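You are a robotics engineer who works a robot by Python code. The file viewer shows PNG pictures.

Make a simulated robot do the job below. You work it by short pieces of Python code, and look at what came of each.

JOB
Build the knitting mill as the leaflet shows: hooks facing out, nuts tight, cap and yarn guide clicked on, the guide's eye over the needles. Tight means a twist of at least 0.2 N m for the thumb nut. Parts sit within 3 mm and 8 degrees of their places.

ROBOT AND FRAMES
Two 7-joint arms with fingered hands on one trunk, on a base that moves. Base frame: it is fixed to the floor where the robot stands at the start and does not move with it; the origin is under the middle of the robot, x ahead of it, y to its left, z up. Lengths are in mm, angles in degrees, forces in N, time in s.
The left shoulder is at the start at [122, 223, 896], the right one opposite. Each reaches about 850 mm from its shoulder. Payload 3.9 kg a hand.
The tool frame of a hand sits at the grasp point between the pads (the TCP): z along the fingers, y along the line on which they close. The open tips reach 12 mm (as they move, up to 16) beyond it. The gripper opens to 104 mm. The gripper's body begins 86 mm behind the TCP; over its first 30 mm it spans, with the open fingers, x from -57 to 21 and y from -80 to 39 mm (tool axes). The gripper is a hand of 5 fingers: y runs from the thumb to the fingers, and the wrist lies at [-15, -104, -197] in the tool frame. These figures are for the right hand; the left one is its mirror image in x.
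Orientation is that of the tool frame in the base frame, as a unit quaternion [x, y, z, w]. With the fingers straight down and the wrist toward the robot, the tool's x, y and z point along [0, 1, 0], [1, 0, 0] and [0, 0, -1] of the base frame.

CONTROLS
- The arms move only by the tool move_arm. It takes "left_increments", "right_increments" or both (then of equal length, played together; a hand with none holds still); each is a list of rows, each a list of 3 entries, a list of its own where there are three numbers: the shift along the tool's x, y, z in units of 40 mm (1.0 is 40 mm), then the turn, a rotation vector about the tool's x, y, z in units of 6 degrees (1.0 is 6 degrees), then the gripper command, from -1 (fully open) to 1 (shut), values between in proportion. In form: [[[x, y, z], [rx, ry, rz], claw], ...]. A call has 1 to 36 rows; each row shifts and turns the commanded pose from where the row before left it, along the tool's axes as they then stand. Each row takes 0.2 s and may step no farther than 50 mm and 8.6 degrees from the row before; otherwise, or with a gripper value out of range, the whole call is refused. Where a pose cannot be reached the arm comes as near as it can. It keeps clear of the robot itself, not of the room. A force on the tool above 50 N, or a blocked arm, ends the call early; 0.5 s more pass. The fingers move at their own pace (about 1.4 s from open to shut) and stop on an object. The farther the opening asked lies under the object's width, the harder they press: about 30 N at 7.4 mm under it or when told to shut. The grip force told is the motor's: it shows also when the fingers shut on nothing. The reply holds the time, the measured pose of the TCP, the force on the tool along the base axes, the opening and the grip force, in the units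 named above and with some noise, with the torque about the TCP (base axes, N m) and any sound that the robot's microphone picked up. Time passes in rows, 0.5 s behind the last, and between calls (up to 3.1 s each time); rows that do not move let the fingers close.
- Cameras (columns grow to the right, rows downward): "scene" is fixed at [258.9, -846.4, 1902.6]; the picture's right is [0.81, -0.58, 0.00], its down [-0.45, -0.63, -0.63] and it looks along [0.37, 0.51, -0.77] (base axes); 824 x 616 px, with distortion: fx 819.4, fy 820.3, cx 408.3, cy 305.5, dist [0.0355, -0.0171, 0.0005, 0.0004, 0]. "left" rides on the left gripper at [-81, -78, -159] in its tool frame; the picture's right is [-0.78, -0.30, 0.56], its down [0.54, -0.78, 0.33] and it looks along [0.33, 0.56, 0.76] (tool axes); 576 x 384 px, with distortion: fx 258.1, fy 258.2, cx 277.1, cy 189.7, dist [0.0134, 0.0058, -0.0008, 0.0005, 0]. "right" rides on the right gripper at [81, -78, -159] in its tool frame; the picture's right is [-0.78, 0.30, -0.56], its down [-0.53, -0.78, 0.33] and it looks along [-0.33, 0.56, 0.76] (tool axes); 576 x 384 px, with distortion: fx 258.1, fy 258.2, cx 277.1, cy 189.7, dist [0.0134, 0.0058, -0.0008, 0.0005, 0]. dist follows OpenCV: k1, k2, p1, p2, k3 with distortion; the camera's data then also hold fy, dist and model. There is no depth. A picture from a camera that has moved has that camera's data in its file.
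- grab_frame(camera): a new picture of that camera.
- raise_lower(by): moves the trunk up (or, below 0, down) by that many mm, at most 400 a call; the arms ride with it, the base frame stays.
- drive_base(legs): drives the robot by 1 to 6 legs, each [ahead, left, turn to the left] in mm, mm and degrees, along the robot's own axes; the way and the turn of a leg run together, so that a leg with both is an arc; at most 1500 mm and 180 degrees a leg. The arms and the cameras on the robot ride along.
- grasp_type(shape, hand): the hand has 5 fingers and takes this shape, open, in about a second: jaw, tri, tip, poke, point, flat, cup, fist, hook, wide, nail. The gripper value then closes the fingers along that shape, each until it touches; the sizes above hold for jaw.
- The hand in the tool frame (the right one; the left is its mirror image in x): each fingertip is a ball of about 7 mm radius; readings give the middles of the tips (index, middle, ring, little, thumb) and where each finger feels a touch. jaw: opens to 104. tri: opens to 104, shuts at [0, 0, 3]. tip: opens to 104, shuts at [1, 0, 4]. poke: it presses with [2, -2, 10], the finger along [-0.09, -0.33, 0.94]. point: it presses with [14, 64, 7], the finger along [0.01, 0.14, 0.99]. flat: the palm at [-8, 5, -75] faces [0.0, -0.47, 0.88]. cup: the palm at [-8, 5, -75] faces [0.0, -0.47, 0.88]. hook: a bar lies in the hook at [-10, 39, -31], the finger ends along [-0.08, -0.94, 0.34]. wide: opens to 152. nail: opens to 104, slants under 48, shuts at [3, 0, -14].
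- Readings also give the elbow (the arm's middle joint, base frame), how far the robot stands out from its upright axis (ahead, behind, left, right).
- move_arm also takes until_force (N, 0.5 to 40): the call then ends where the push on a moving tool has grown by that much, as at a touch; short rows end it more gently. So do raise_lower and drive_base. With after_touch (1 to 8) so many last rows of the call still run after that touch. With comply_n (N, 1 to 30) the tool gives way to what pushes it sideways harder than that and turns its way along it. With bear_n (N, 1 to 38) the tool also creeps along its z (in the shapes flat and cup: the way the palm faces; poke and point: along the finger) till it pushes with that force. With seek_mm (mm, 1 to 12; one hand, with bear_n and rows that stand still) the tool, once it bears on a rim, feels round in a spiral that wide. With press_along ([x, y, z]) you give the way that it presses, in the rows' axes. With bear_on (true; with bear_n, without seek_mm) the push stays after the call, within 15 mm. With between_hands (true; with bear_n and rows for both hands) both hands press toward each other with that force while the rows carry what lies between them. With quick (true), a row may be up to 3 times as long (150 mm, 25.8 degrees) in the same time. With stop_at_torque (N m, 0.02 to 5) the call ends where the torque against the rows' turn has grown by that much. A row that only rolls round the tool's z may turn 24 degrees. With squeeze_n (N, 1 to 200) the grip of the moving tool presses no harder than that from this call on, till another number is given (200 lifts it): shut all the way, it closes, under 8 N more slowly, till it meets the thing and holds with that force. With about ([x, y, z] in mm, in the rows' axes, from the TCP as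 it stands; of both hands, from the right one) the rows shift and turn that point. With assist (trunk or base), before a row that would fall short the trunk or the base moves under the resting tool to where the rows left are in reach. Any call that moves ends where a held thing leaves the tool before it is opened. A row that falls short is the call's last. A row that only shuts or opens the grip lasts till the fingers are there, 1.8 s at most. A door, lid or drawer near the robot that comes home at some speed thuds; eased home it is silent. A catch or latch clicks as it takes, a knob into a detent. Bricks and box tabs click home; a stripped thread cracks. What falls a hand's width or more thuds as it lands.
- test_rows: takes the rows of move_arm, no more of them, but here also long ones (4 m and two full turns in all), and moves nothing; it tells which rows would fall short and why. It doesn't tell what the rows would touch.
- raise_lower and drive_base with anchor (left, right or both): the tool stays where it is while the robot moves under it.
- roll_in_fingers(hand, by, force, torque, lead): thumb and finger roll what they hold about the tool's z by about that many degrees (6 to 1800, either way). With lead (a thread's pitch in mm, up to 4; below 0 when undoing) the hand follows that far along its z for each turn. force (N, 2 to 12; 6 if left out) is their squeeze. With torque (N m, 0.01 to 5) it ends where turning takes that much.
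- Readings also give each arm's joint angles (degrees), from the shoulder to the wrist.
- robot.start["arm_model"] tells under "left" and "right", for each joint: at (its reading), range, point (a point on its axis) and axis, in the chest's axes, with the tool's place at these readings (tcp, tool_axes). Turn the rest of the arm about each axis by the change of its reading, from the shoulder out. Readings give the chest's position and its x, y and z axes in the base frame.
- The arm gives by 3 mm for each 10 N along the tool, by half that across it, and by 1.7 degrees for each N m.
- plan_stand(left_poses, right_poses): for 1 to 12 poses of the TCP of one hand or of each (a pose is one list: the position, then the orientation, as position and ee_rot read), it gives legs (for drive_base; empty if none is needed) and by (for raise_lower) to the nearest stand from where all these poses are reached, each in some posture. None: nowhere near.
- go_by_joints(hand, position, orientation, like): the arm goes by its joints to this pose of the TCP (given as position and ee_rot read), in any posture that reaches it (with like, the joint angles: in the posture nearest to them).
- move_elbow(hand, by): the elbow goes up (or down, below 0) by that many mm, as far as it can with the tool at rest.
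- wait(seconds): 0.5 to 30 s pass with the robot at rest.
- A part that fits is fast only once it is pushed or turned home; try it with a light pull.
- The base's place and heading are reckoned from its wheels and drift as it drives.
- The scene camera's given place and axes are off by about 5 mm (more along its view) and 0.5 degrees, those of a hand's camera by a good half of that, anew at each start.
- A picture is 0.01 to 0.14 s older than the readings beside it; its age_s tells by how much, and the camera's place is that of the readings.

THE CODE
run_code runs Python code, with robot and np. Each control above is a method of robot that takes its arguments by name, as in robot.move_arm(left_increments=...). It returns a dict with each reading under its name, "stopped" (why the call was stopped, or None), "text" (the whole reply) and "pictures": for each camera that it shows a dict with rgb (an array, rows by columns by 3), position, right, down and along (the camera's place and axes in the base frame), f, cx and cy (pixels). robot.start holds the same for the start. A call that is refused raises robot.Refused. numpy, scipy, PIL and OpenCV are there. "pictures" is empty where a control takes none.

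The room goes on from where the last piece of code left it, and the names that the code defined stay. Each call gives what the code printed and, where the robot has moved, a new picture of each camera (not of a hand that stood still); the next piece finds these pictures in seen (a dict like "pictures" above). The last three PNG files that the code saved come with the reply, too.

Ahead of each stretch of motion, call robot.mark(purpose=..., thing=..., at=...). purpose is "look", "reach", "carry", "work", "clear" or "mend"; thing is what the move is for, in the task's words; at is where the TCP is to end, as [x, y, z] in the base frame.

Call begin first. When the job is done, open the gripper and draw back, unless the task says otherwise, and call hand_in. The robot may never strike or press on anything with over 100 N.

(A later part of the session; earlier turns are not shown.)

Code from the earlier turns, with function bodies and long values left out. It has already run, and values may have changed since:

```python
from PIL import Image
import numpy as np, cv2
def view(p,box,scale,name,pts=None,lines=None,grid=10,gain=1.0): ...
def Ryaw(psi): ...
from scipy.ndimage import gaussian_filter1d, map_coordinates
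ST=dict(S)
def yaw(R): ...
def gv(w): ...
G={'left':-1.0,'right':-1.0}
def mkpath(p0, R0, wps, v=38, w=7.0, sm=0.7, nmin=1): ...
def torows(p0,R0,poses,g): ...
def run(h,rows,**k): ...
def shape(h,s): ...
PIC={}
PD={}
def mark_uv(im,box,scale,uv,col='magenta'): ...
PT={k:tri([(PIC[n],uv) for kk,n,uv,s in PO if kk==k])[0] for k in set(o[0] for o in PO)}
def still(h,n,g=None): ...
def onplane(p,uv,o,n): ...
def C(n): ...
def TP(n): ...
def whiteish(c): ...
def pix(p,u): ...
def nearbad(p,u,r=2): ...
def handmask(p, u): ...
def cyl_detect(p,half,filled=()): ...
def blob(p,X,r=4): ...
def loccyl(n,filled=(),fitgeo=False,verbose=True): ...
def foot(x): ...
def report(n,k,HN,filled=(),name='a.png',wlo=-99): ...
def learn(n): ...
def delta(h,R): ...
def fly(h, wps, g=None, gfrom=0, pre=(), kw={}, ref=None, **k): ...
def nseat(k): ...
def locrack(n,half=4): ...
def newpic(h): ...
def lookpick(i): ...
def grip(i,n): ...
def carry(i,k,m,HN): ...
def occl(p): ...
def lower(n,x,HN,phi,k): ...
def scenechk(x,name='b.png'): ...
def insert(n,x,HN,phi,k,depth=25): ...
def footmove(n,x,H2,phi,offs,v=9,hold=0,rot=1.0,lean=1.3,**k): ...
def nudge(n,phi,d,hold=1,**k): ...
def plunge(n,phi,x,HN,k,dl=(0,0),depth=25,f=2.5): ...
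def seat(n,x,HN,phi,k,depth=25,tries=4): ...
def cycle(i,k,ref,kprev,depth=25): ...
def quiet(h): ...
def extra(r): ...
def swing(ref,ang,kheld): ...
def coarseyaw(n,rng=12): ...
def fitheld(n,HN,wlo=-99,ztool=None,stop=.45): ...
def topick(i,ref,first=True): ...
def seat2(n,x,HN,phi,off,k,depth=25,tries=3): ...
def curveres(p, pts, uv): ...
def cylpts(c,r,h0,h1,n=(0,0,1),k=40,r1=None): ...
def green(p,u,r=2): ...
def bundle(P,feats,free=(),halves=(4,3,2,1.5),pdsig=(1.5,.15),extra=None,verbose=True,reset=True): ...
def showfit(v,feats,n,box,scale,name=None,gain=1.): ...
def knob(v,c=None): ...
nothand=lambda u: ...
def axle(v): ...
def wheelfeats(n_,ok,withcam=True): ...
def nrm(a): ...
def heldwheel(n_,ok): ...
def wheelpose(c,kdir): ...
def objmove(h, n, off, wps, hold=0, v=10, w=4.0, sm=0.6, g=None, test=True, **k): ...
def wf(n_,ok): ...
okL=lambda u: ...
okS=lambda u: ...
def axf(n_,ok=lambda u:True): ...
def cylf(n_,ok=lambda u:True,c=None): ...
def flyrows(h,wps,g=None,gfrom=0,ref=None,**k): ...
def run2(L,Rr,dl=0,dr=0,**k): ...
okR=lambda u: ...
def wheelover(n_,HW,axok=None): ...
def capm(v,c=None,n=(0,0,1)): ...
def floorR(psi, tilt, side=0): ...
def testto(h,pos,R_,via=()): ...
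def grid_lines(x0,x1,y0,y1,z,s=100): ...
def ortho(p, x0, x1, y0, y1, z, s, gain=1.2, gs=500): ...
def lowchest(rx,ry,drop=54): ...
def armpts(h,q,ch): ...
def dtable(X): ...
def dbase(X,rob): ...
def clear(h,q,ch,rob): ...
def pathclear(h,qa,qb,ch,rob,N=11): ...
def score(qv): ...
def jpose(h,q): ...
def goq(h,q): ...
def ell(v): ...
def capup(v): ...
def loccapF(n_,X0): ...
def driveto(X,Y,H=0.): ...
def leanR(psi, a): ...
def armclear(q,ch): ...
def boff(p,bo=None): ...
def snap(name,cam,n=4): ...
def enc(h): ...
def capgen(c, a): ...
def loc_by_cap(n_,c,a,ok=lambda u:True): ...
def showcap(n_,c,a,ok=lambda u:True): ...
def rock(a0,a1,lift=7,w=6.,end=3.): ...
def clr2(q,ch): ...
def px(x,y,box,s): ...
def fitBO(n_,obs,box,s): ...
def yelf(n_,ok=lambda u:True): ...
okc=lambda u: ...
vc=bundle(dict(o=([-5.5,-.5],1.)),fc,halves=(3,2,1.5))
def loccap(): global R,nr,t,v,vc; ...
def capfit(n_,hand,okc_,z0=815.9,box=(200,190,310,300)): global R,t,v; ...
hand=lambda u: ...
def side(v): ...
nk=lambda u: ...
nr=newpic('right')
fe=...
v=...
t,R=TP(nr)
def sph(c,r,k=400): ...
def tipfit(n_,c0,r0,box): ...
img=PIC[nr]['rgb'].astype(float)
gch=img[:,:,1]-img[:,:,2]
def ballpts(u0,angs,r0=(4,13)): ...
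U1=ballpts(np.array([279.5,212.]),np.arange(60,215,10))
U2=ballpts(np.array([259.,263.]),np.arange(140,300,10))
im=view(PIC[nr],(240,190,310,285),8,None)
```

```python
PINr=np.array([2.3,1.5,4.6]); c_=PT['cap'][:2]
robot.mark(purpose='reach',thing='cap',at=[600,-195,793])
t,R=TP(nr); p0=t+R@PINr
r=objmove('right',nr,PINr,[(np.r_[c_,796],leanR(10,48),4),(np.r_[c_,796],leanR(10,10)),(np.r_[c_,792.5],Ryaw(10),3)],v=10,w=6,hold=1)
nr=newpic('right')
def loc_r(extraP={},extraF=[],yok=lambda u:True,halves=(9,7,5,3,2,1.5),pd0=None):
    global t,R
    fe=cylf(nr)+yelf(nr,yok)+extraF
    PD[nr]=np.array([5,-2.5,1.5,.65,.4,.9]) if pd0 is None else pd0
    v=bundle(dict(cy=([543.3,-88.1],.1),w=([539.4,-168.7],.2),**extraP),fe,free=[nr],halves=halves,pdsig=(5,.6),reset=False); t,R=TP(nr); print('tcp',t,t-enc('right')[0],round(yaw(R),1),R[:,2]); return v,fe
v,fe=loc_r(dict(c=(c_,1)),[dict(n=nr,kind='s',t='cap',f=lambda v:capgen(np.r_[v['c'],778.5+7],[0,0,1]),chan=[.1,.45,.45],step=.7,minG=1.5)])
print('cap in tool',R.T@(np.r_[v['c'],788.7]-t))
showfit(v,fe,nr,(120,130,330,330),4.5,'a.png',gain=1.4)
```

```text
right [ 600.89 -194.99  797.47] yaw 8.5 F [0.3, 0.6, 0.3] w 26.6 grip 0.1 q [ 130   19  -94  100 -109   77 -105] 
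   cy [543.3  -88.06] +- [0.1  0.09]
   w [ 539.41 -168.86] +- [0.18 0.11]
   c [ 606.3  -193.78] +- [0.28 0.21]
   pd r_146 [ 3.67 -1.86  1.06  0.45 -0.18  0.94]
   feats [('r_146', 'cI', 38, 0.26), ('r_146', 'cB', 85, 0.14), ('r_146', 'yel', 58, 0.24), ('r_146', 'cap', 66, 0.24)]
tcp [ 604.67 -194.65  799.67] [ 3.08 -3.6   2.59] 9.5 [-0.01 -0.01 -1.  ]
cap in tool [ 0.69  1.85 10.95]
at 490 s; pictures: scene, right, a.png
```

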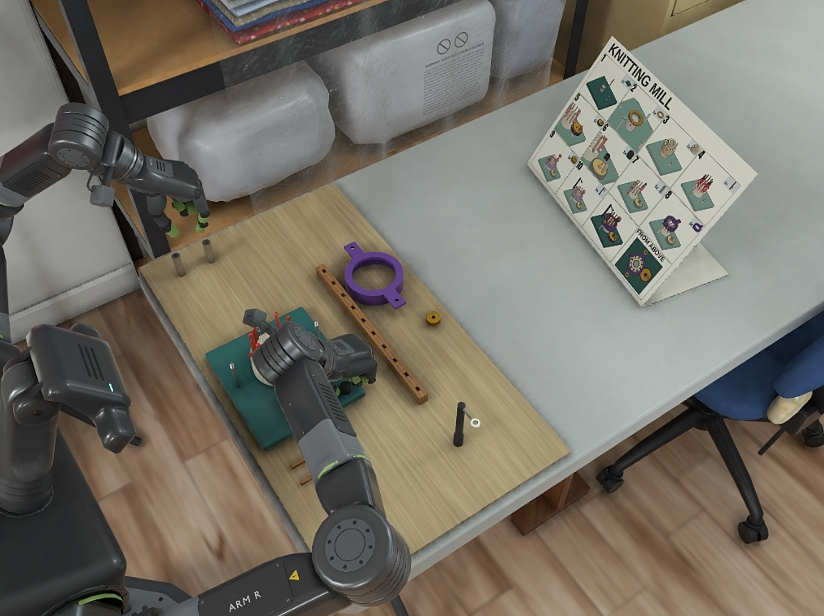

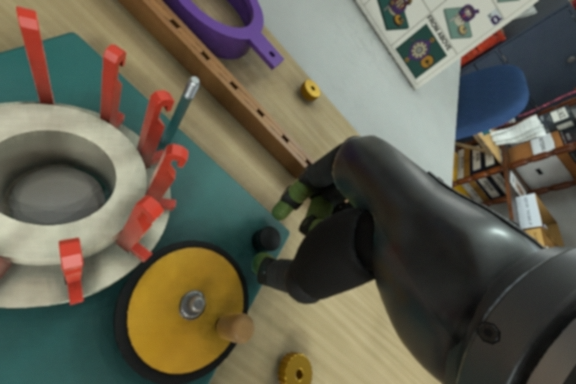

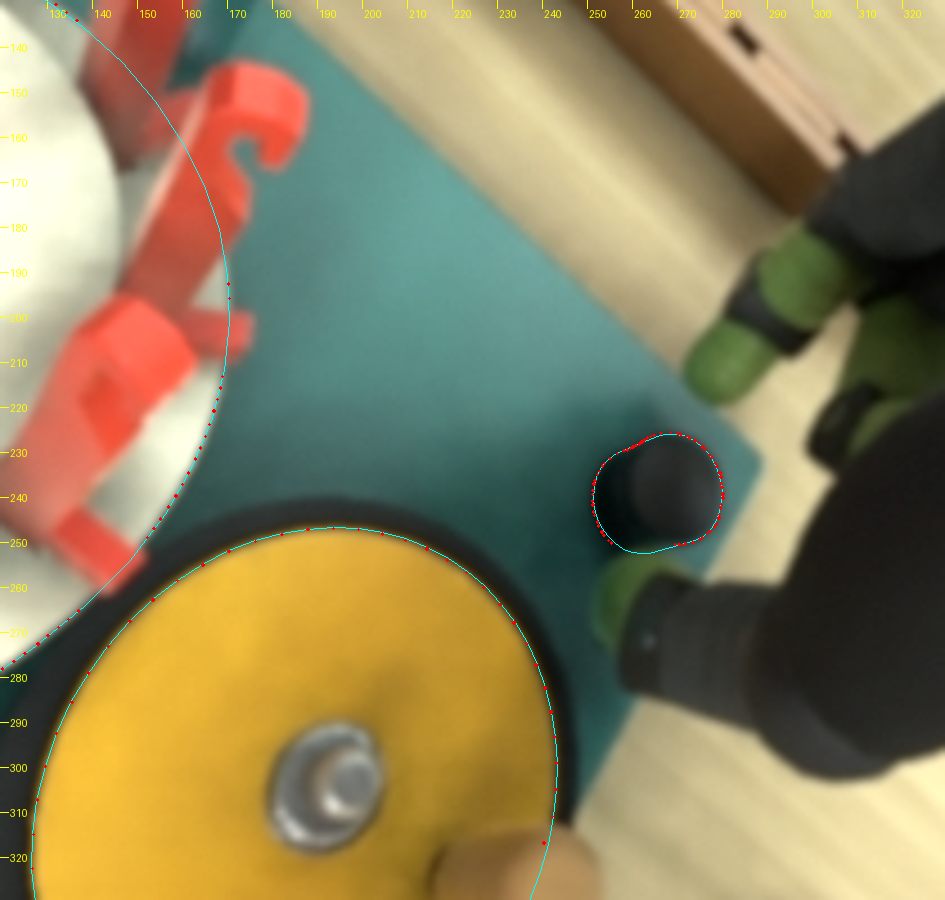

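```python
c_=v['c']; PT['cap']=np.r_[c_,792.5]; learn(nr)
robot.mark(purpose='reach',thing='cap',at=[601,-197,791])
r=objmove('right',nr,PINr,[(np.r_[c_,788.5],Ryaw(10),3)],hold=1)
nr=newpic('right')
capf=lambda:[dict(n=nr,kind='s',t='cap',f=lambda v:capgen(np.r_[v['c'],778.5+7],[0,0,1]),chan=[.1,.45,.45],step=.7,minG=1.5)]
v,fe=loc_r(dict(c=(c_,.5)),capf())
print('cap in tool',R.T@(np.r_[v['c'],788.7]-t))
showfit(v,fe,nr,(220,180,320,280),7,'a.png',gain=1.6)
```

```text
right [ 602.18 -198.08  790.26] yaw 9.0 F [0.9, -0.5, -0.5] w 26.6 grip 0.1 q [ 129   20  -94  101 -111   76 -105] 
   cy [543.27 -88.06] +- [0.1  0.09]
   w [ 539.51 -168.87] +- [0.17 0.11]
   c [ 606.41 -193.89] +- [0.24 0.22]
   pd r_147 [ 3.74 -2.8   0.48  0.67 -0.31  1.09]
   feats [('r_147', 'cI', 34, 0.15), ('r_147', 'cB', 91, 0.17), ('r_147', 'yel', 58, 0.25), ('r_147', 'cap', 69, 0.24)]
tcp [ 605.96 -197.88  793.4 ] [ 2.9  -5.2   3.17] 10.0 [ 0. -0. -1.]
cap in tool [3.86 1.13 4.69]
at 491 s; pictures: scene, right, a.png
```

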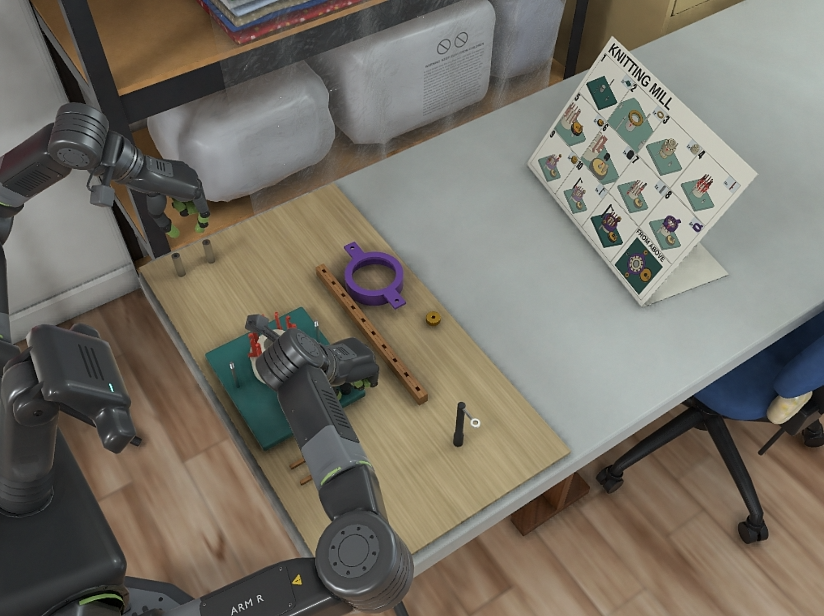

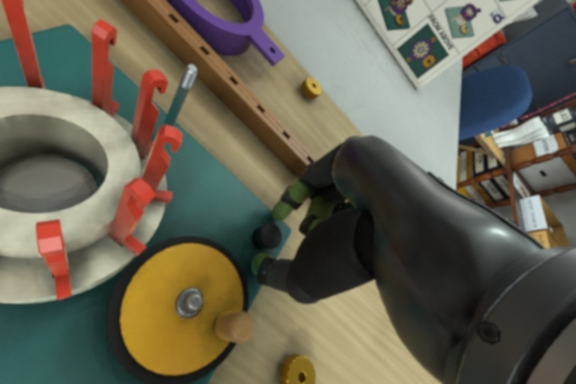

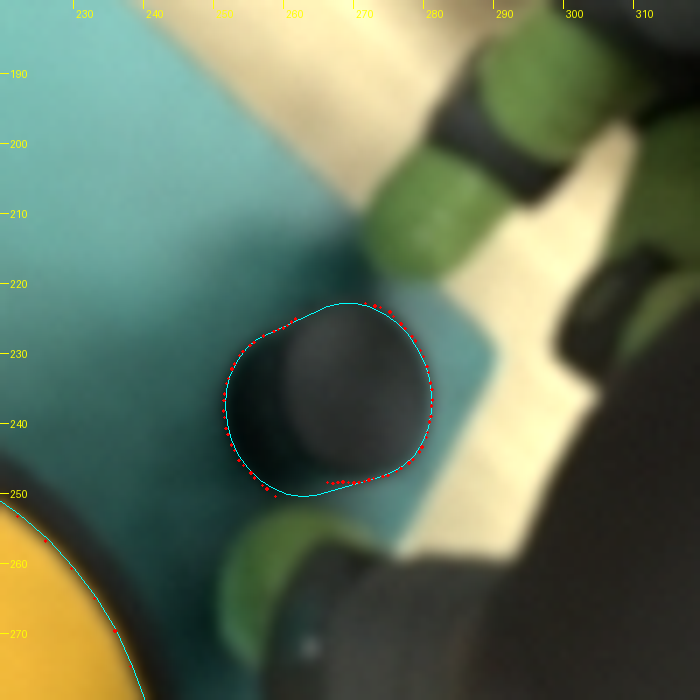

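```python
r=run('right',[[[1.4/40,0,0],[0,0,0],gv(20)]]+still('right',1,gv(20)))
nr=newpic('right'); v,fe=loc_r(dict(c=(c_,.5)),capf())
print('cap in tool',R.T@(np.r_[v['c'],788.7]-t))
showfit(v,fe,nr,(220,180,320,280),7,'a.png',gain=1.6)
```

```text
right [ 601.63 -196.77  790.62] yaw 9.0 F [0.7, -0.8, -0.3] w 21.9 grip 4.0 q [ 129   20  -94  101 -111   76 -104] 
  >> right_touch: [[0.1, 9.0, 2.8], -, -, -, [0.3, -10.0, 1.4]]
   cy [543.28 -88.05] +- [0.1  0.09]
   w [ 539.39 -168.87] +- [0.17 0.11]
   c [ 606.9  -194.23] +- [0.26 0.21]
   pd r_148 [ 3.06 -2.63  0.37  0.8  -0.34  1.07]
   feats [('r_148', 'cI', 36, 0.18), ('r_148', 'cB', 94, 0.14), ('r_148', 'yel', 57, 0.24), ('r_148', 'cap', 43, 0.17)]
tcp [ 604.63 -196.49  793.36] [ 2.85 -4.31  2.8 ] 9.9 [ 0. -0. -1.]
cap in tool [1.85 2.63 4.66]
at 492 s; pictures: scene, right, a.png
```

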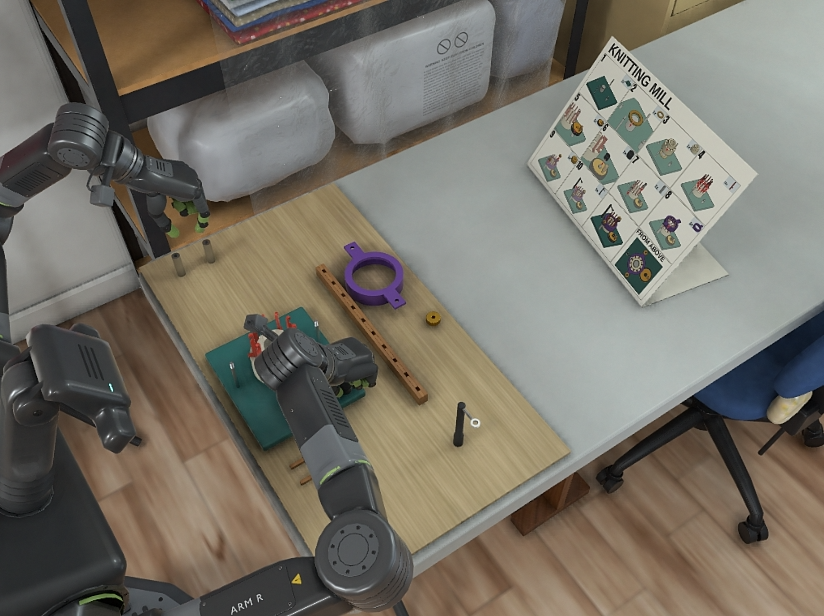

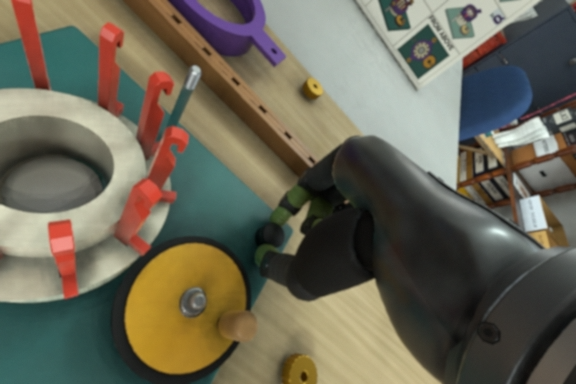

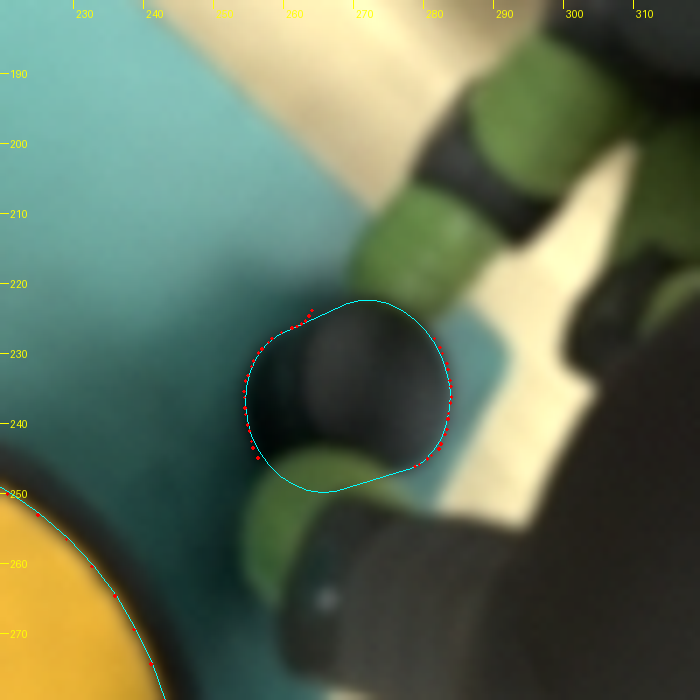

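```python
CAPO=np.r_[(R.T@(np.r_[v['c'],778.5]-t))]; print(CAPO); AX=np.array([539.4,-168.7]); Rp=Ryaw(10)
robot.mark(purpose='carry',thing='cap',at=[535,-171,828])
c0=t+R@CAPO
r=objmove('right',nr,CAPO,[(c0+[0,0,12],R,8),(np.array([598,-184,833.]),Rp),(np.r_[AX+[3,0],835],Rp),(np.r_[AX,822],Rp,10),(np.r_[AX,814],Rp,6)],v=20,hold=1,g=gv(14))
def loccap2():
    global nr,v,vc
    nr=newpic('right')
    v,fe=loc_r(yok=lambda u: u[0]<252 or (u[1]>280 and u[0]<283))
    fc=[dict(n=nr,kind='s',t='cap',f=lambda v:capgen(t+R@np.r_[v['o'],CAPO[2]-7],-R[:,2]),chan=[.33,.33,.33],step=.7,minG=2,ok=lambda u:(u[0]<262 and 226<u[1]<243) or (u[0]>280 and 227<u[1]<246))]
    vc=bundle(dict(o=(CAPO[:2],1.)),fc,halves=(3,2,1.5))
    im=showfit(vc,fc,nr,(235,205,305,275),8,None,gain=1.5); im2=showfit(v,fe,nr,(100,100,320,320),2.55,None)
    W=Image.new('RGB',(1125,562)); W.paste(im,(0,0)); W.paste(im2,(562,0)); W.save('a.png')
    print('underside',t+R@np.r_[vc['o'],CAPO[2]], 'axle',v['w'])
loccap2()
```

```text
[ 1.86  2.63 14.86]
right [ 533.85 -170.16  824.58] yaw 9.0 F [-0.3, -0.8, -0.2] w 21.8 grip 4.4 q [ 136   16  -91  109 -105   83  -95] 
  >> right_touch: [[0.3, 8.8, 2.5], -, -, -, [0.0, -10.8, 2.2]]
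   cy [543.31 -88.1 ] +- [0.1  0.09]
   w [ 539.36 -168.68] +- [0.19 0.13]
   pd r_149 [ 6.   -2.91  1.16  0.56  0.51  0.91]
   feats [('r_149', 'cI', 45, 0.08), ('r_149', 'cB', 73, 0.12), ('r_149', 'yel', 32, 0.16)]
tcp [ 537.85 -170.07  827.01] [ 2.96 -3.39  2.02] 10.2 [-0.01  0.01 -1.  ]
   o [1.77 2.43] +- [0.07 0.12]
   feats [('r_149', 'cap', 35, 0.08)]
underside [ 539.82 -167.74  812.16] axle [ 539.36 -168.68]
at 495 s; pictures: scene, right, a.png
```

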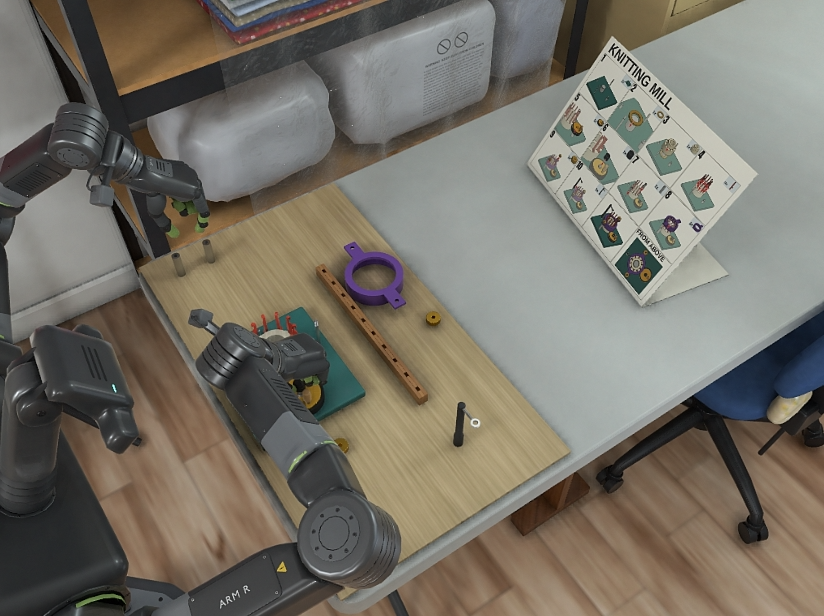

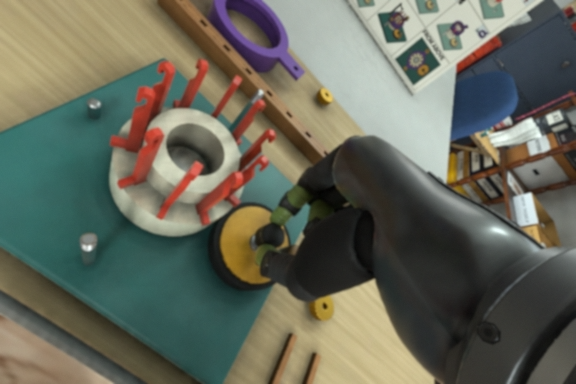

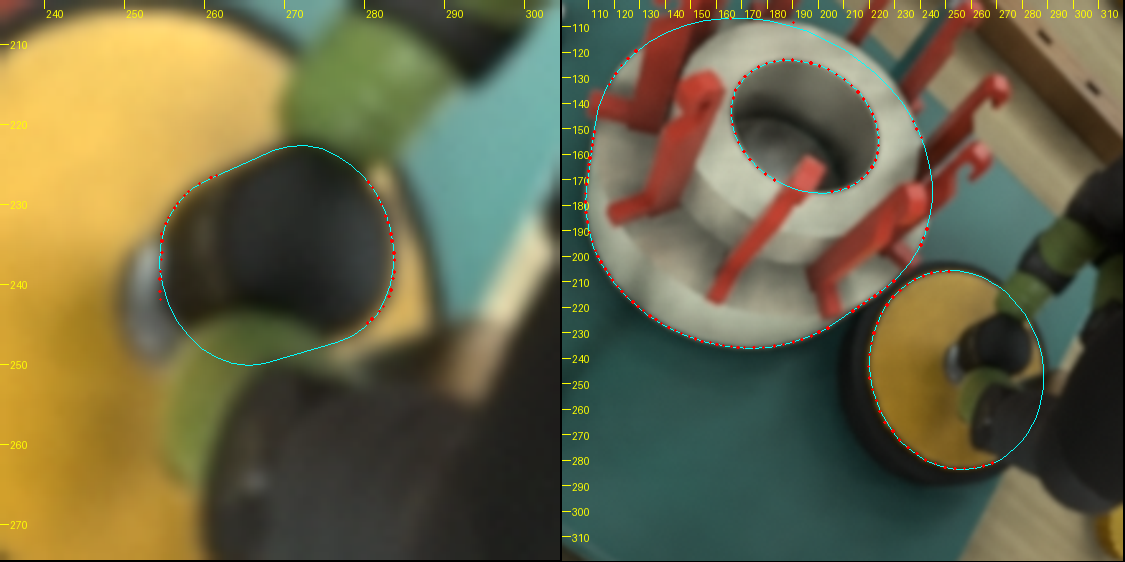

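```python
CAPO=np.r_[vc['o'],CAPO[2]]; learn(nr)
robot.mark(purpose='carry',thing='cap',at=[533,-171,813])
r=objmove('right',nr,CAPO,[(np.r_[AX,810],Rp,1.5),(np.r_[AX,800.5],Rp,2.5)],hold=1,until_force=2.5,sm=.3)
loccap2()
```

```text
right [ 534.38 -171.72  813.54] yaw 9.0 F [0.2, -0.7, 0.2] w 20.6 grip 4.1 q [ 135   16  -92  110 -107   83  -94] 
  >> right_touch: [[0.2, 8.8, 3.7], -, -, -, [0.5, -8.6, 1.6]]
   cy [543.31 -88.09] +- [0.1  0.09]
   w [ 539.36 -168.73] +- [0.17 0.13]
   pd r_150 [ 5.77 -3.24  1.75  0.76  0.68  1.  ]
   feats [('r_150', 'cI', 45, 0.11), ('r_150', 'cB', 79, 0.09), ('r_150', 'yel', 29, 0.17)]
tcp [ 538.12 -171.42  815.15] [ 3.42 -4.41  1.68] 10.2 [-0.  0. -1.]
   o [1.91 3.04] +- [0.07 0.14]
   feats [('r_150', 'cap', 34, 0.32)]
underside [ 540.71 -168.94  800.29] axle [ 539.36 -168.73]
at 497 s; pictures: scene, right, a.png
```

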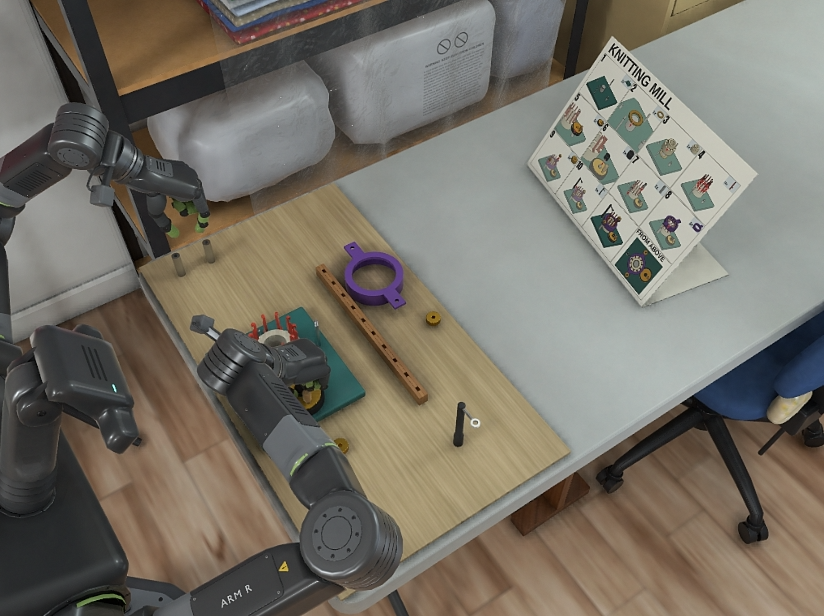

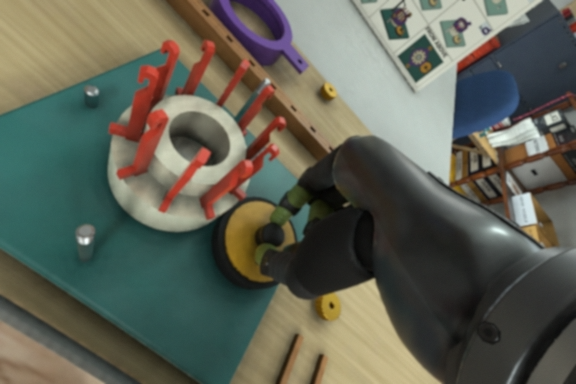

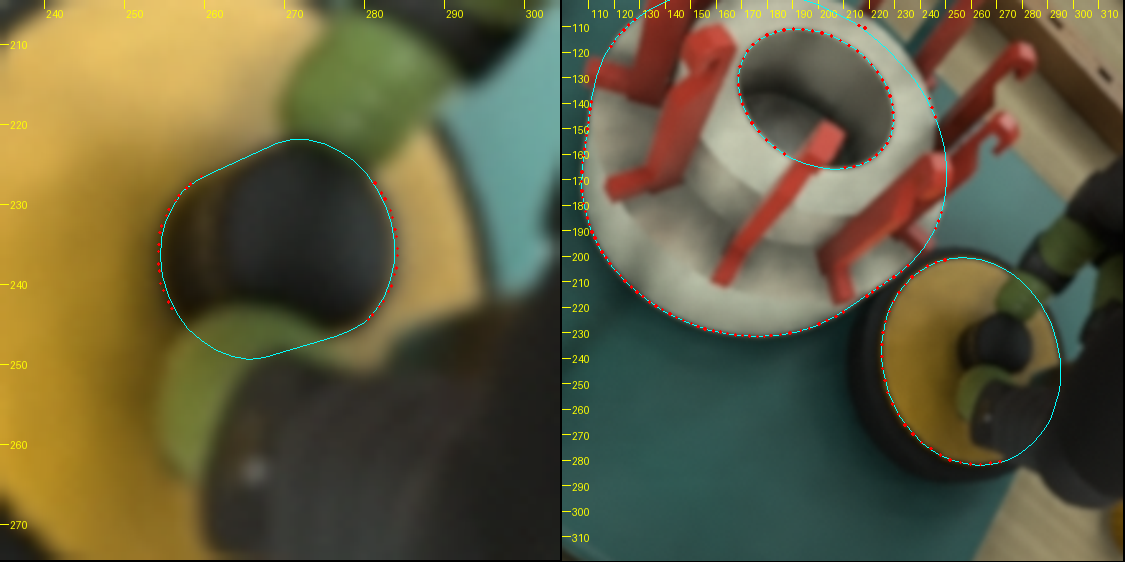

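```python
robot.mark(purpose='clear',thing='cap',at=[534,-172,813])
r=run('right',still('right',1,gv(32))+still('right',1,gv(32)))
nr=newpic('right')
capz=lambda ok=lambda u:True:[dict(n=nr,kind='s',t='cap',f=lambda v:capgen(np.r_[v['w'],v['z']-7],[0,0,1]),chan=[.33,.33,.33],step=.7,minG=2,ok=ok)]
v,fe=loc_r(dict(z=(814.5,3)),capz(),yok=lambda u: u[0]<250 or (u[0]>285 and 222<u[1]<240))
showfit(v,fe,nr,(215,185,315,285),7,'a.png',gain=1.4)
```

```text
right [ 534.43 -171.75  813.69] yaw 9.0 F [1.0, -0.8, 0.0] w 34.2 grip 0.0 q [ 135   16  -92  110 -107   83  -94] 
  >> left_mean force: [-0.03, 0.01, -0.24] | right_mean force: [-0.09, 0.02, 0.09]
   cy [543.29 -88.15] +- [0.1 0.1]
   w [ 539.45 -168.38] +- [0.18 0.13]
   z 815.61 +- 0.18
   pd r_151 [ 4.91 -2.38  1.62  0.6   0.5   0.85]
   feats [('r_151', 'cI', 45, 0.09), ('r_151', 'cB', 82, 0.15), ('r_151', 'yel', 27, 0.51), ('r_151', 'cap', 86, 0.18)]
tcp [ 537.81 -171.39  815.  ] [ 3.07 -4.37  1.41] 10.1 [ 0.  0. -1.]
at 498 s; pictures: scene, right, a.png
```

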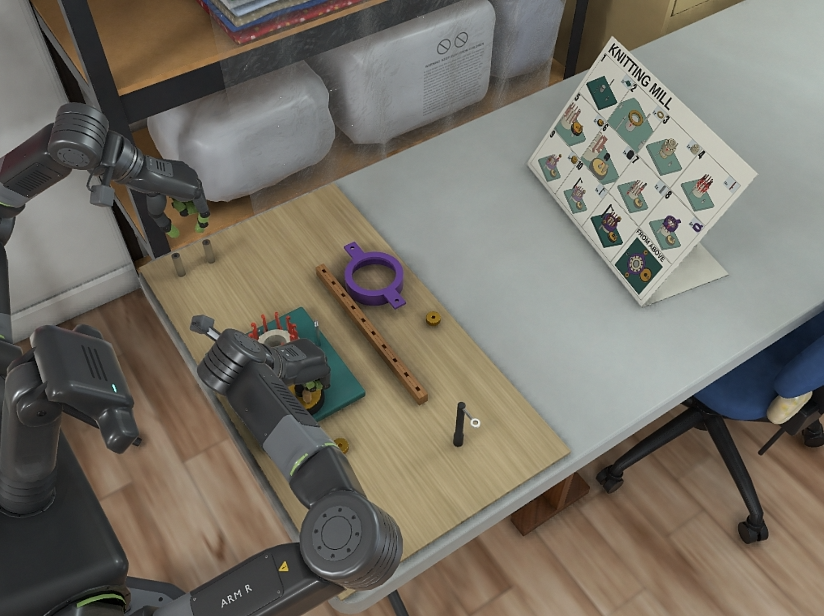

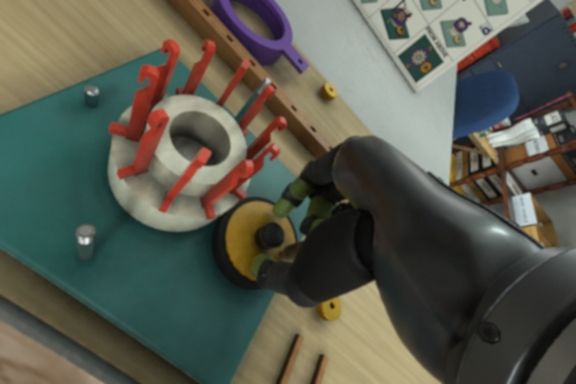

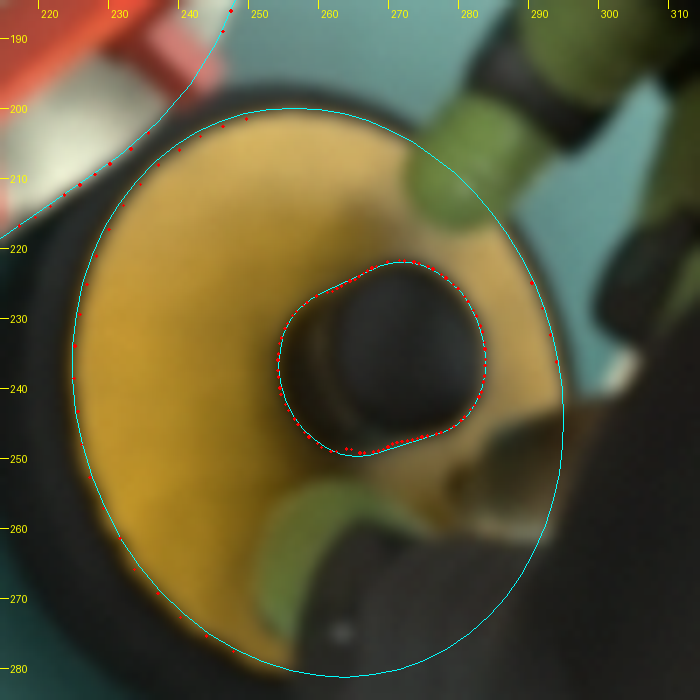

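```python
robot.mark(purpose='work',thing='cap',at=[534,-174,835])
POK=np.array([4.1,1.6,11.5])
t,R=TP(nr)
r=objmove('right',nr,POK,[(t+R@POK+[0,0,14],R,8),(np.r_[AX,825],Rp,8)])
shape('right','poke')
nr=newpic('right'); v,fe=loc_r(dict(z=(815.6,1)),capz(lambda u:u[0]<262 or u[1]>243),yok=lambda u: u[0]<250)
showfit(v,fe,nr,(215,185,315,285),7,'a.png',gain=1.4)
```

```text
right [ 533.72 -172.48  835.22] yaw 9.1 F [0.5, -0.6, 0.1] w 34.2 grip 0.1 q [ 137   17  -90  109 -104   84  -96] 
[[1.9, 3.4, 3.6], [-9.3, -4.6, -45.3], [-24.7, -7.2, -52.2], [-37.2, -8.1, -55.4], [9.0, 0.0, -39.2]]
   cy [543.29 -88.11] +- [0.1  0.09]
   w [ 539.42 -168.64] +- [0.19 0.13]
   z 815.31 +- 0.26
   pd r_152 [ 5.72 -2.9   1.76  0.82  0.29  0.25]
   feats [('r_152', 'cI', 40, 0.07), ('r_152', 'cB', 72, 0.1), ('r_152', 'yel', 27, 0.29), ('r_152', 'cap', 51, 0.08)]
tcp [ 537.64 -172.77  835.05] [ 3.59 -4.44  1.76] 9.0 [-0.    0.01 -1.  ]
at 501 s; pictures: scene, right, a.png
```

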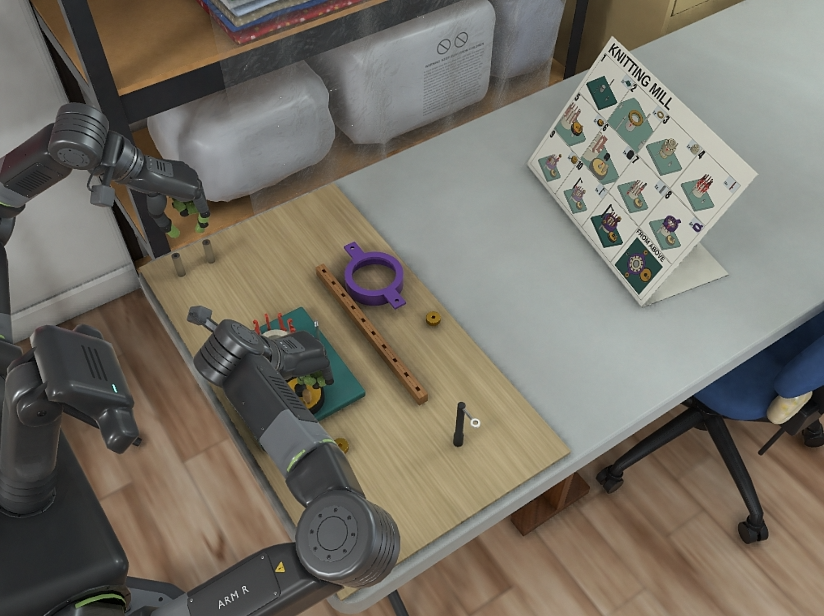

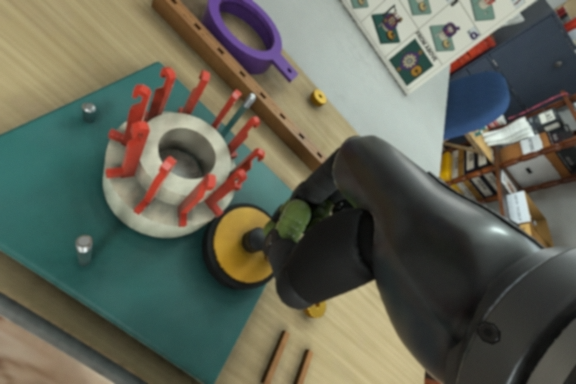

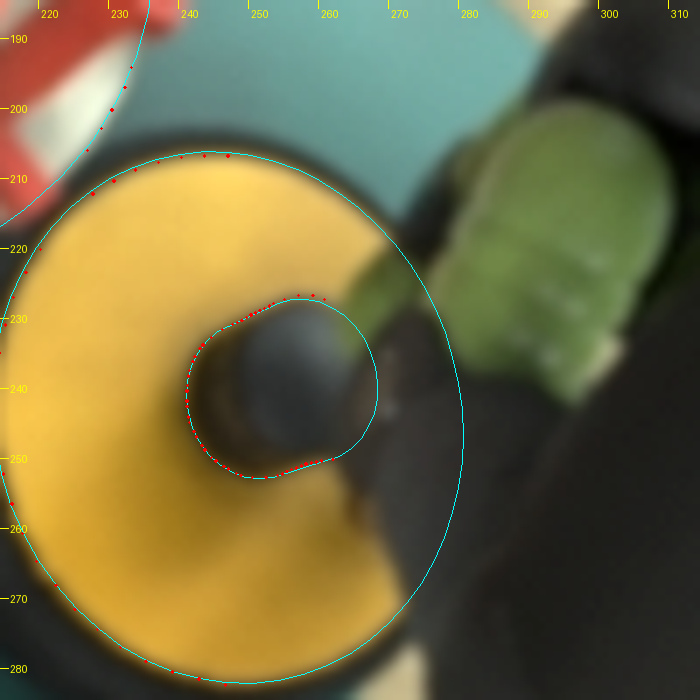

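```python
POK=np.array([3.4,4.7,11.5])
robot.mark(purpose='work',thing='cap',at=[531,-173,824])
r=objmove('right',nr,POK,[(np.r_[AX,817],Rp,3),(np.r_[AX,805],Rp,2)],until_force=20,sm=.3)
print(r.get('heard'),ST['right_fingertips'])
nr=newpic('right'); v,fe=loc_r(dict(z=(815.,2)),capz(lambda u:u[0]<262),yok=lambda u: u[0]<250)
showfit(v,fe,nr,(215,185,315,285),7,'a.png',gain=1.4)
```

```text
right [ 534.44 -172.78  824.02] yaw 9.5 F [0.5, -1.0, 13.5] w 0.0 grip 0.1 q [ 136   17  -91  110 -106   83  -95] 
  >> right_touch: [[4.8, 1.2, 9.9], -, -, -, -]
None [[3.1, -1.6, 2.2], [-9.6, -4.6, -46.9], [-24.9, -6.8, -55.2], [-37.0, -9.4, -60.8], [5.7, -3.3, -41.5]]
   cy [543.31 -88.08] +- [0.1  0.09]
   w [ 539.37 -168.76] +- [0.19 0.13]
   z 814.64 +- 0.25
   pd r_153 [ 4.94 -2.57  1.36  0.97  0.37  0.42]
   feats [('r_153', 'cI', 39, 0.08), ('r_153', 'cB', 75, 0.1), ('r_153', 'yel', 25, 0.35), ('r_153', 'cap', 41, 0.12)]
tcp [ 536.92 -173.07  825.47] [ 3.01 -4.13  1.11] 10.0 [ 0.01  0.   -1.  ]
at 504 s; pictures: scene, right, a.png
```

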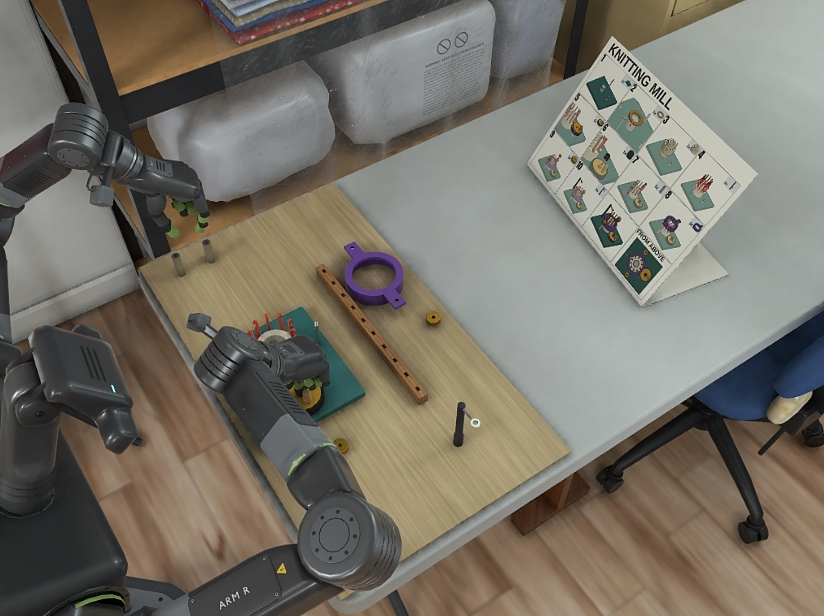

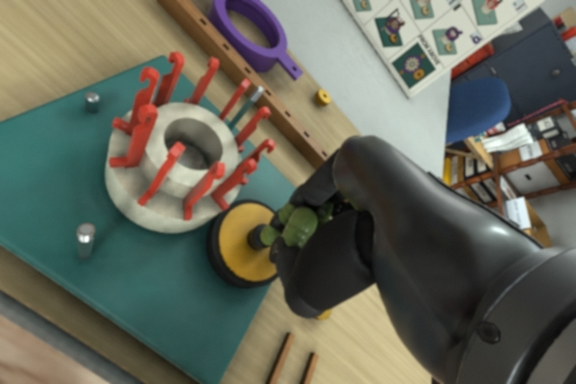

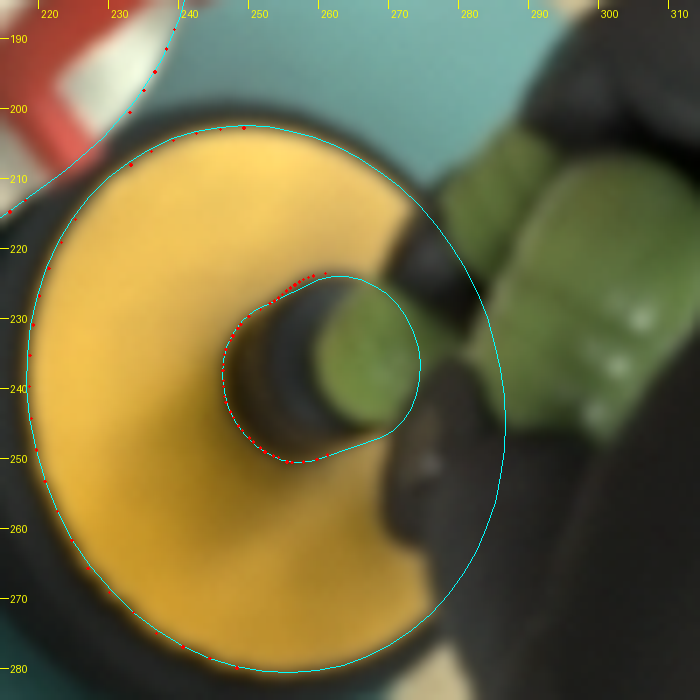

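```python
t0,R0=enc('right')
r=run('right',torows(t0,R0,[(t0+[0,0,-d],R0) for d in (1.5,3,4.5,6,7.5)],G['right'])+still('right',1),until_force=15)
print(r.get('heard'),ST['right_fingertips'])
nr=newpic('right'); v,fe=loc_r(dict(z=(814.,2)),capz(lambda u:u[0]<262),yok=lambda u: u[0]<250)
showfit(v,fe,nr,(215,185,315,285),7,'a.png',gain=1.4)
```

```text
right [ 534.61 -173.93  823.12] yaw 9.4 F [0.6, -2.4, 26.3] w 0.0 grip 0.0 q [ 135   17  -91  110 -107   83  -95] 
  >> right_touch: [[5.3, 0.9, 9.2], -, -, -, -] | heard: snap
snap [[2.9, -3.1, 2.1], [-9.6, -4.6, -46.9], [-24.9, -6.8, -55.2], [-37.0, -9.4, -60.8], [6.4, -3.7, -41.0]]
   cy [543.29 -88.12] +- [0.1  0.09]
   w [ 539.42 -168.6 ] +- [0.19 0.13]
   z 814.03 +- 0.26
   pd r_154 [ 3.93 -4.06  2.02  1.03  0.31  0.27]
   feats [('r_154', 'cI', 38, 0.12), ('r_154', 'cB', 79, 0.11), ('r_154', 'yel', 25, 0.53), ('r_154', 'cap', 41, 0.14)]
tcp [ 537.97 -172.87  824.06] [ 2.83 -3.01  1.65] 9.8 [ 0.02  0.01 -1.  ]
at 505 s; pictures: scene, a.png
```

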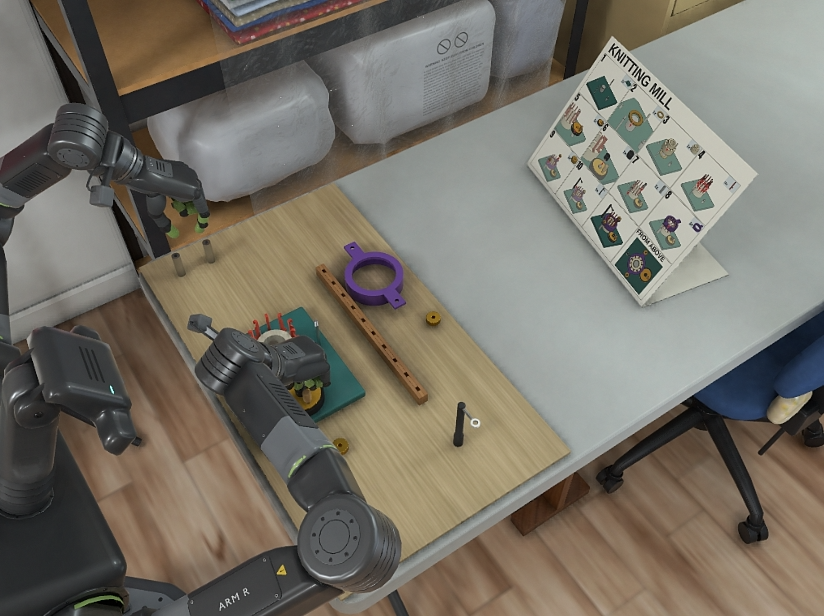

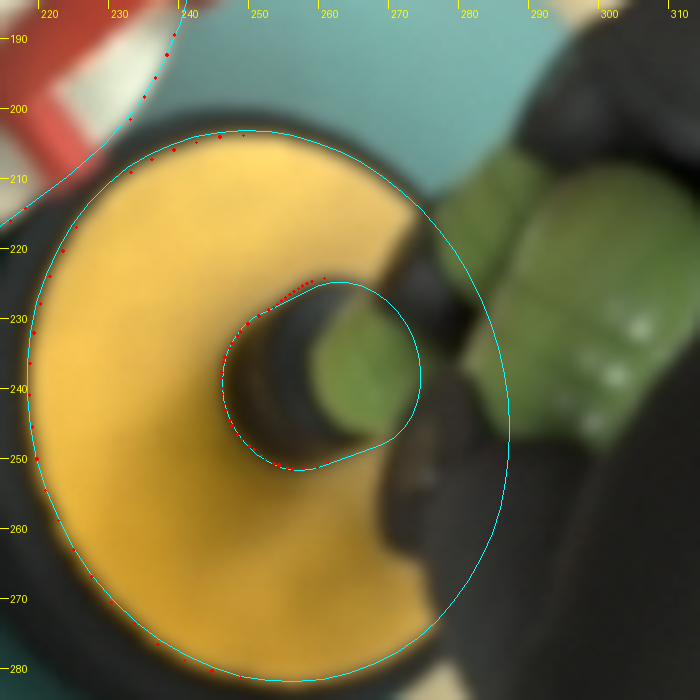

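```python
robot.mark(purpose='work',thing='cap',at=[534,-171,813])
t0,R0=enc('right')
r=run('right',torows(t0,R0,mkpath(t0,R0,[(t0+[0,2,23],R0)],v=9),G['right']))
shape('right','tip')
nr=newpic('right'); v,fe=loc_r(dict(z=(814.,1)),capz(),yok=lambda u: u[0]<250)
r=objmove('right',nr,PINr,[(np.r_[AX,824],Rp,2.2),(np.r_[AX,809.8],Rp,6)],hold=1,g=gv(30),squeeze_n=5)
nr=newpic('right'); v,fe=loc_r(dict(z=(814.,1)),capz(),yok=lambda u: u[0]<250); print('cap in tool',R.T@(np.r_[v['w'],809.8]-t))
showfit(v,fe,nr,(215,185,315,285),7,'a.png',gain=1.4)
```

```text
right [ 532.43 -170.51  832.54] yaw 9.7 F [0.6, -0.2, -0.7] w 0.0 grip 0.0 q [ 137   16  -90  109 -104   84  -96] 
[[0.1, 55.7, 3.7], [-9.6, -4.6, -46.9], [-24.9, -6.8, -55.2], [-35.8, -9.1, -60.9], [0.5, -57.1, 1.5]]
   cy [543.29 -88.12] +- [0.1  0.09]
   w [ 539.41 -168.59] +- [0.19 0.13]
   z 814.93 +- 0.22
   pd r_155 [ 5.71 -3.18  2.05  0.89  0.25  0.22]
   feats [('r_155', 'cI', 42, 0.07), ('r_155', 'cB', 73, 0.11), ('r_155', 'yel', 26, 0.33), ('r_155', 'cap', 73, 0.15)]
tcp [ 536.21 -171.23  833.83] [ 3.43 -4.47  1.44] 10.0 [ 0.   -0.01 -1.  ]
right [ 535.62 -169.32  812.44] yaw 9.7 F [-0.1, -0.1, 0.0] w 30.3 grip 0.1 q [ 134   16  -91  110 -107   83  -95] 
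   cy [543.29 -88.12] +- [0.1  0.09]
   w [ 539.44 -168.6 ] +- [0.19 0.12]
   z 814.75 +- 0.21
   pd r_156 [ 6.05 -2.78  2.27  1.01  0.34  0.29]
   feats [('r_156', 'cI', 39, 0.08), ('r_156', 'cB', 83, 0.09), ('r_156', 'yel', 19, 0.4), ('r_156', 'cap', 74, 0.15)]
tcp [ 539.16 -170.57  813.83] [ 3.1  -5.18  1.42] 10.0 [-0.01  0.   -1.  ]
cap in tool [1.87 0.64 4.04]
at 510 s; pictures: scene, right, a.png
```

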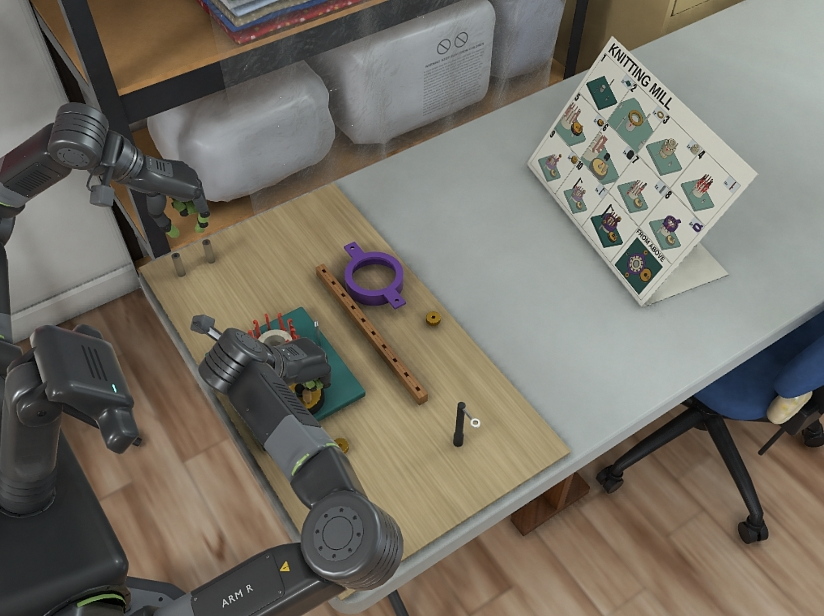

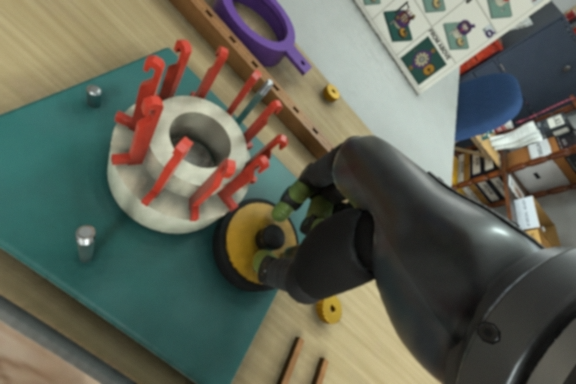

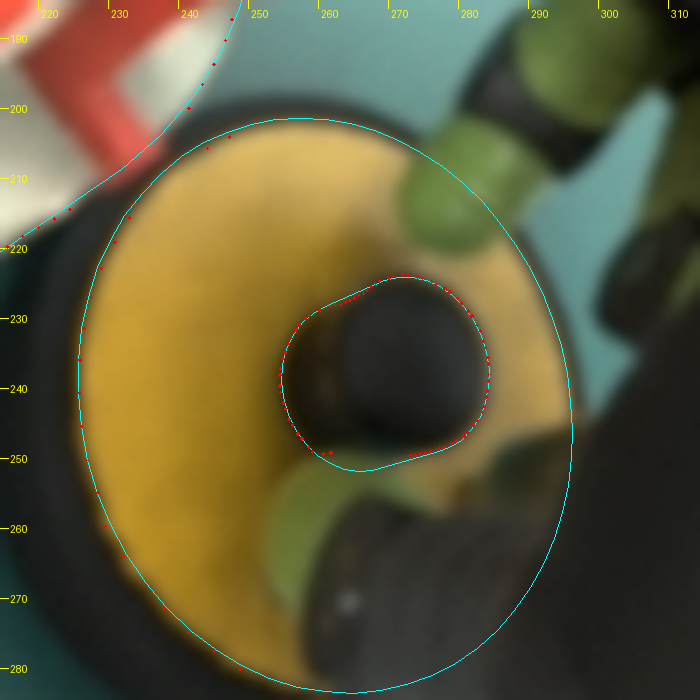

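```python
robot.mark(purpose='work',thing='cap',at=[535,-169,814])
r=run('right',still('right',1,gv(12))+still('right',1,gv(12)),squeeze_n=5)
t0,R0=enc('right')
r=run('right',torows(t0,R0,[(t0+[0,0,d],R0) for d in (1,2,3)],G['right'])+still('right',3))
nr=newpic('right'); v,fe=loc_r(dict(z=(814.7,2)),capz(lambda u:(u[0]<262 and 226<u[1]<243) or (u[0]>280 and 227<u[1]<246)),yok=lambda u: u[0]<250)
showfit(v,fe,nr,(215,185,315,285),7,'a.png',gain=1.4)
im1=view(PIC['r_151'],(90,20,300,260),2.6,None,grid=0); im2=view(PIC['r_156'],(90,20,300,260),2.6,None,grid=0)
W=Image.new('RGB',(1100,624)); W.paste(im1,(0,0)); W.paste(im2,(550,0)); W.save('b.png')
```

```text
right [ 535.65 -169.35  812.27] yaw 9.7 F [1.1, 0.4, -1.1] w 16.8 grip 4.2 q [ 134   16  -91  110 -107   83  -95] 
  >> left_mean force: [0.03, 0.13, 0.08] | right_mean force: [-0.07, 0.03, 0.26] | right_touch: [[0.2, 7.9, 4.1], -, -, -, [-0.3, -11.7, 2.8]]
right [ 535.54 -170.    814.78] yaw 9.7 F [-0.9, -0.2, -4.3] w 14.4 grip 5.5 q [ 135   16  -91  110 -107   83  -95] 
  >> left_mean force: [-0.18, -0.14, 0.34] | right_mean force: [0.82, 0.35, -3.69] | right_touch: [[-0.8, 9.1, 3.7], -, -, -, [0.4, -9.7, 2.8]]
   cy [543.3 -88.1] +- [0.1  0.09]
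   w [ 539.4 -168.7] +- [0.19 0.13]
   z 814.61 +- 0.23
   pd r_157 [ 5.32 -2.92  2.54  1.04  0.35  0.33]
   feats [('r_157', 'cI', 40, 0.08), ('r_157', 'cB', 81, 0.11), ('r_157', 'yel', 20, 0.38), ('r_157', 'cap', 32, 0.13)]
tcp [ 538.96 -170.73  815.6 ] [ 3.03 -4.7   1.16] 10.1 [-0.  0. -1.]
at 513 s; pictures: scene, right, a.png, b.png
```

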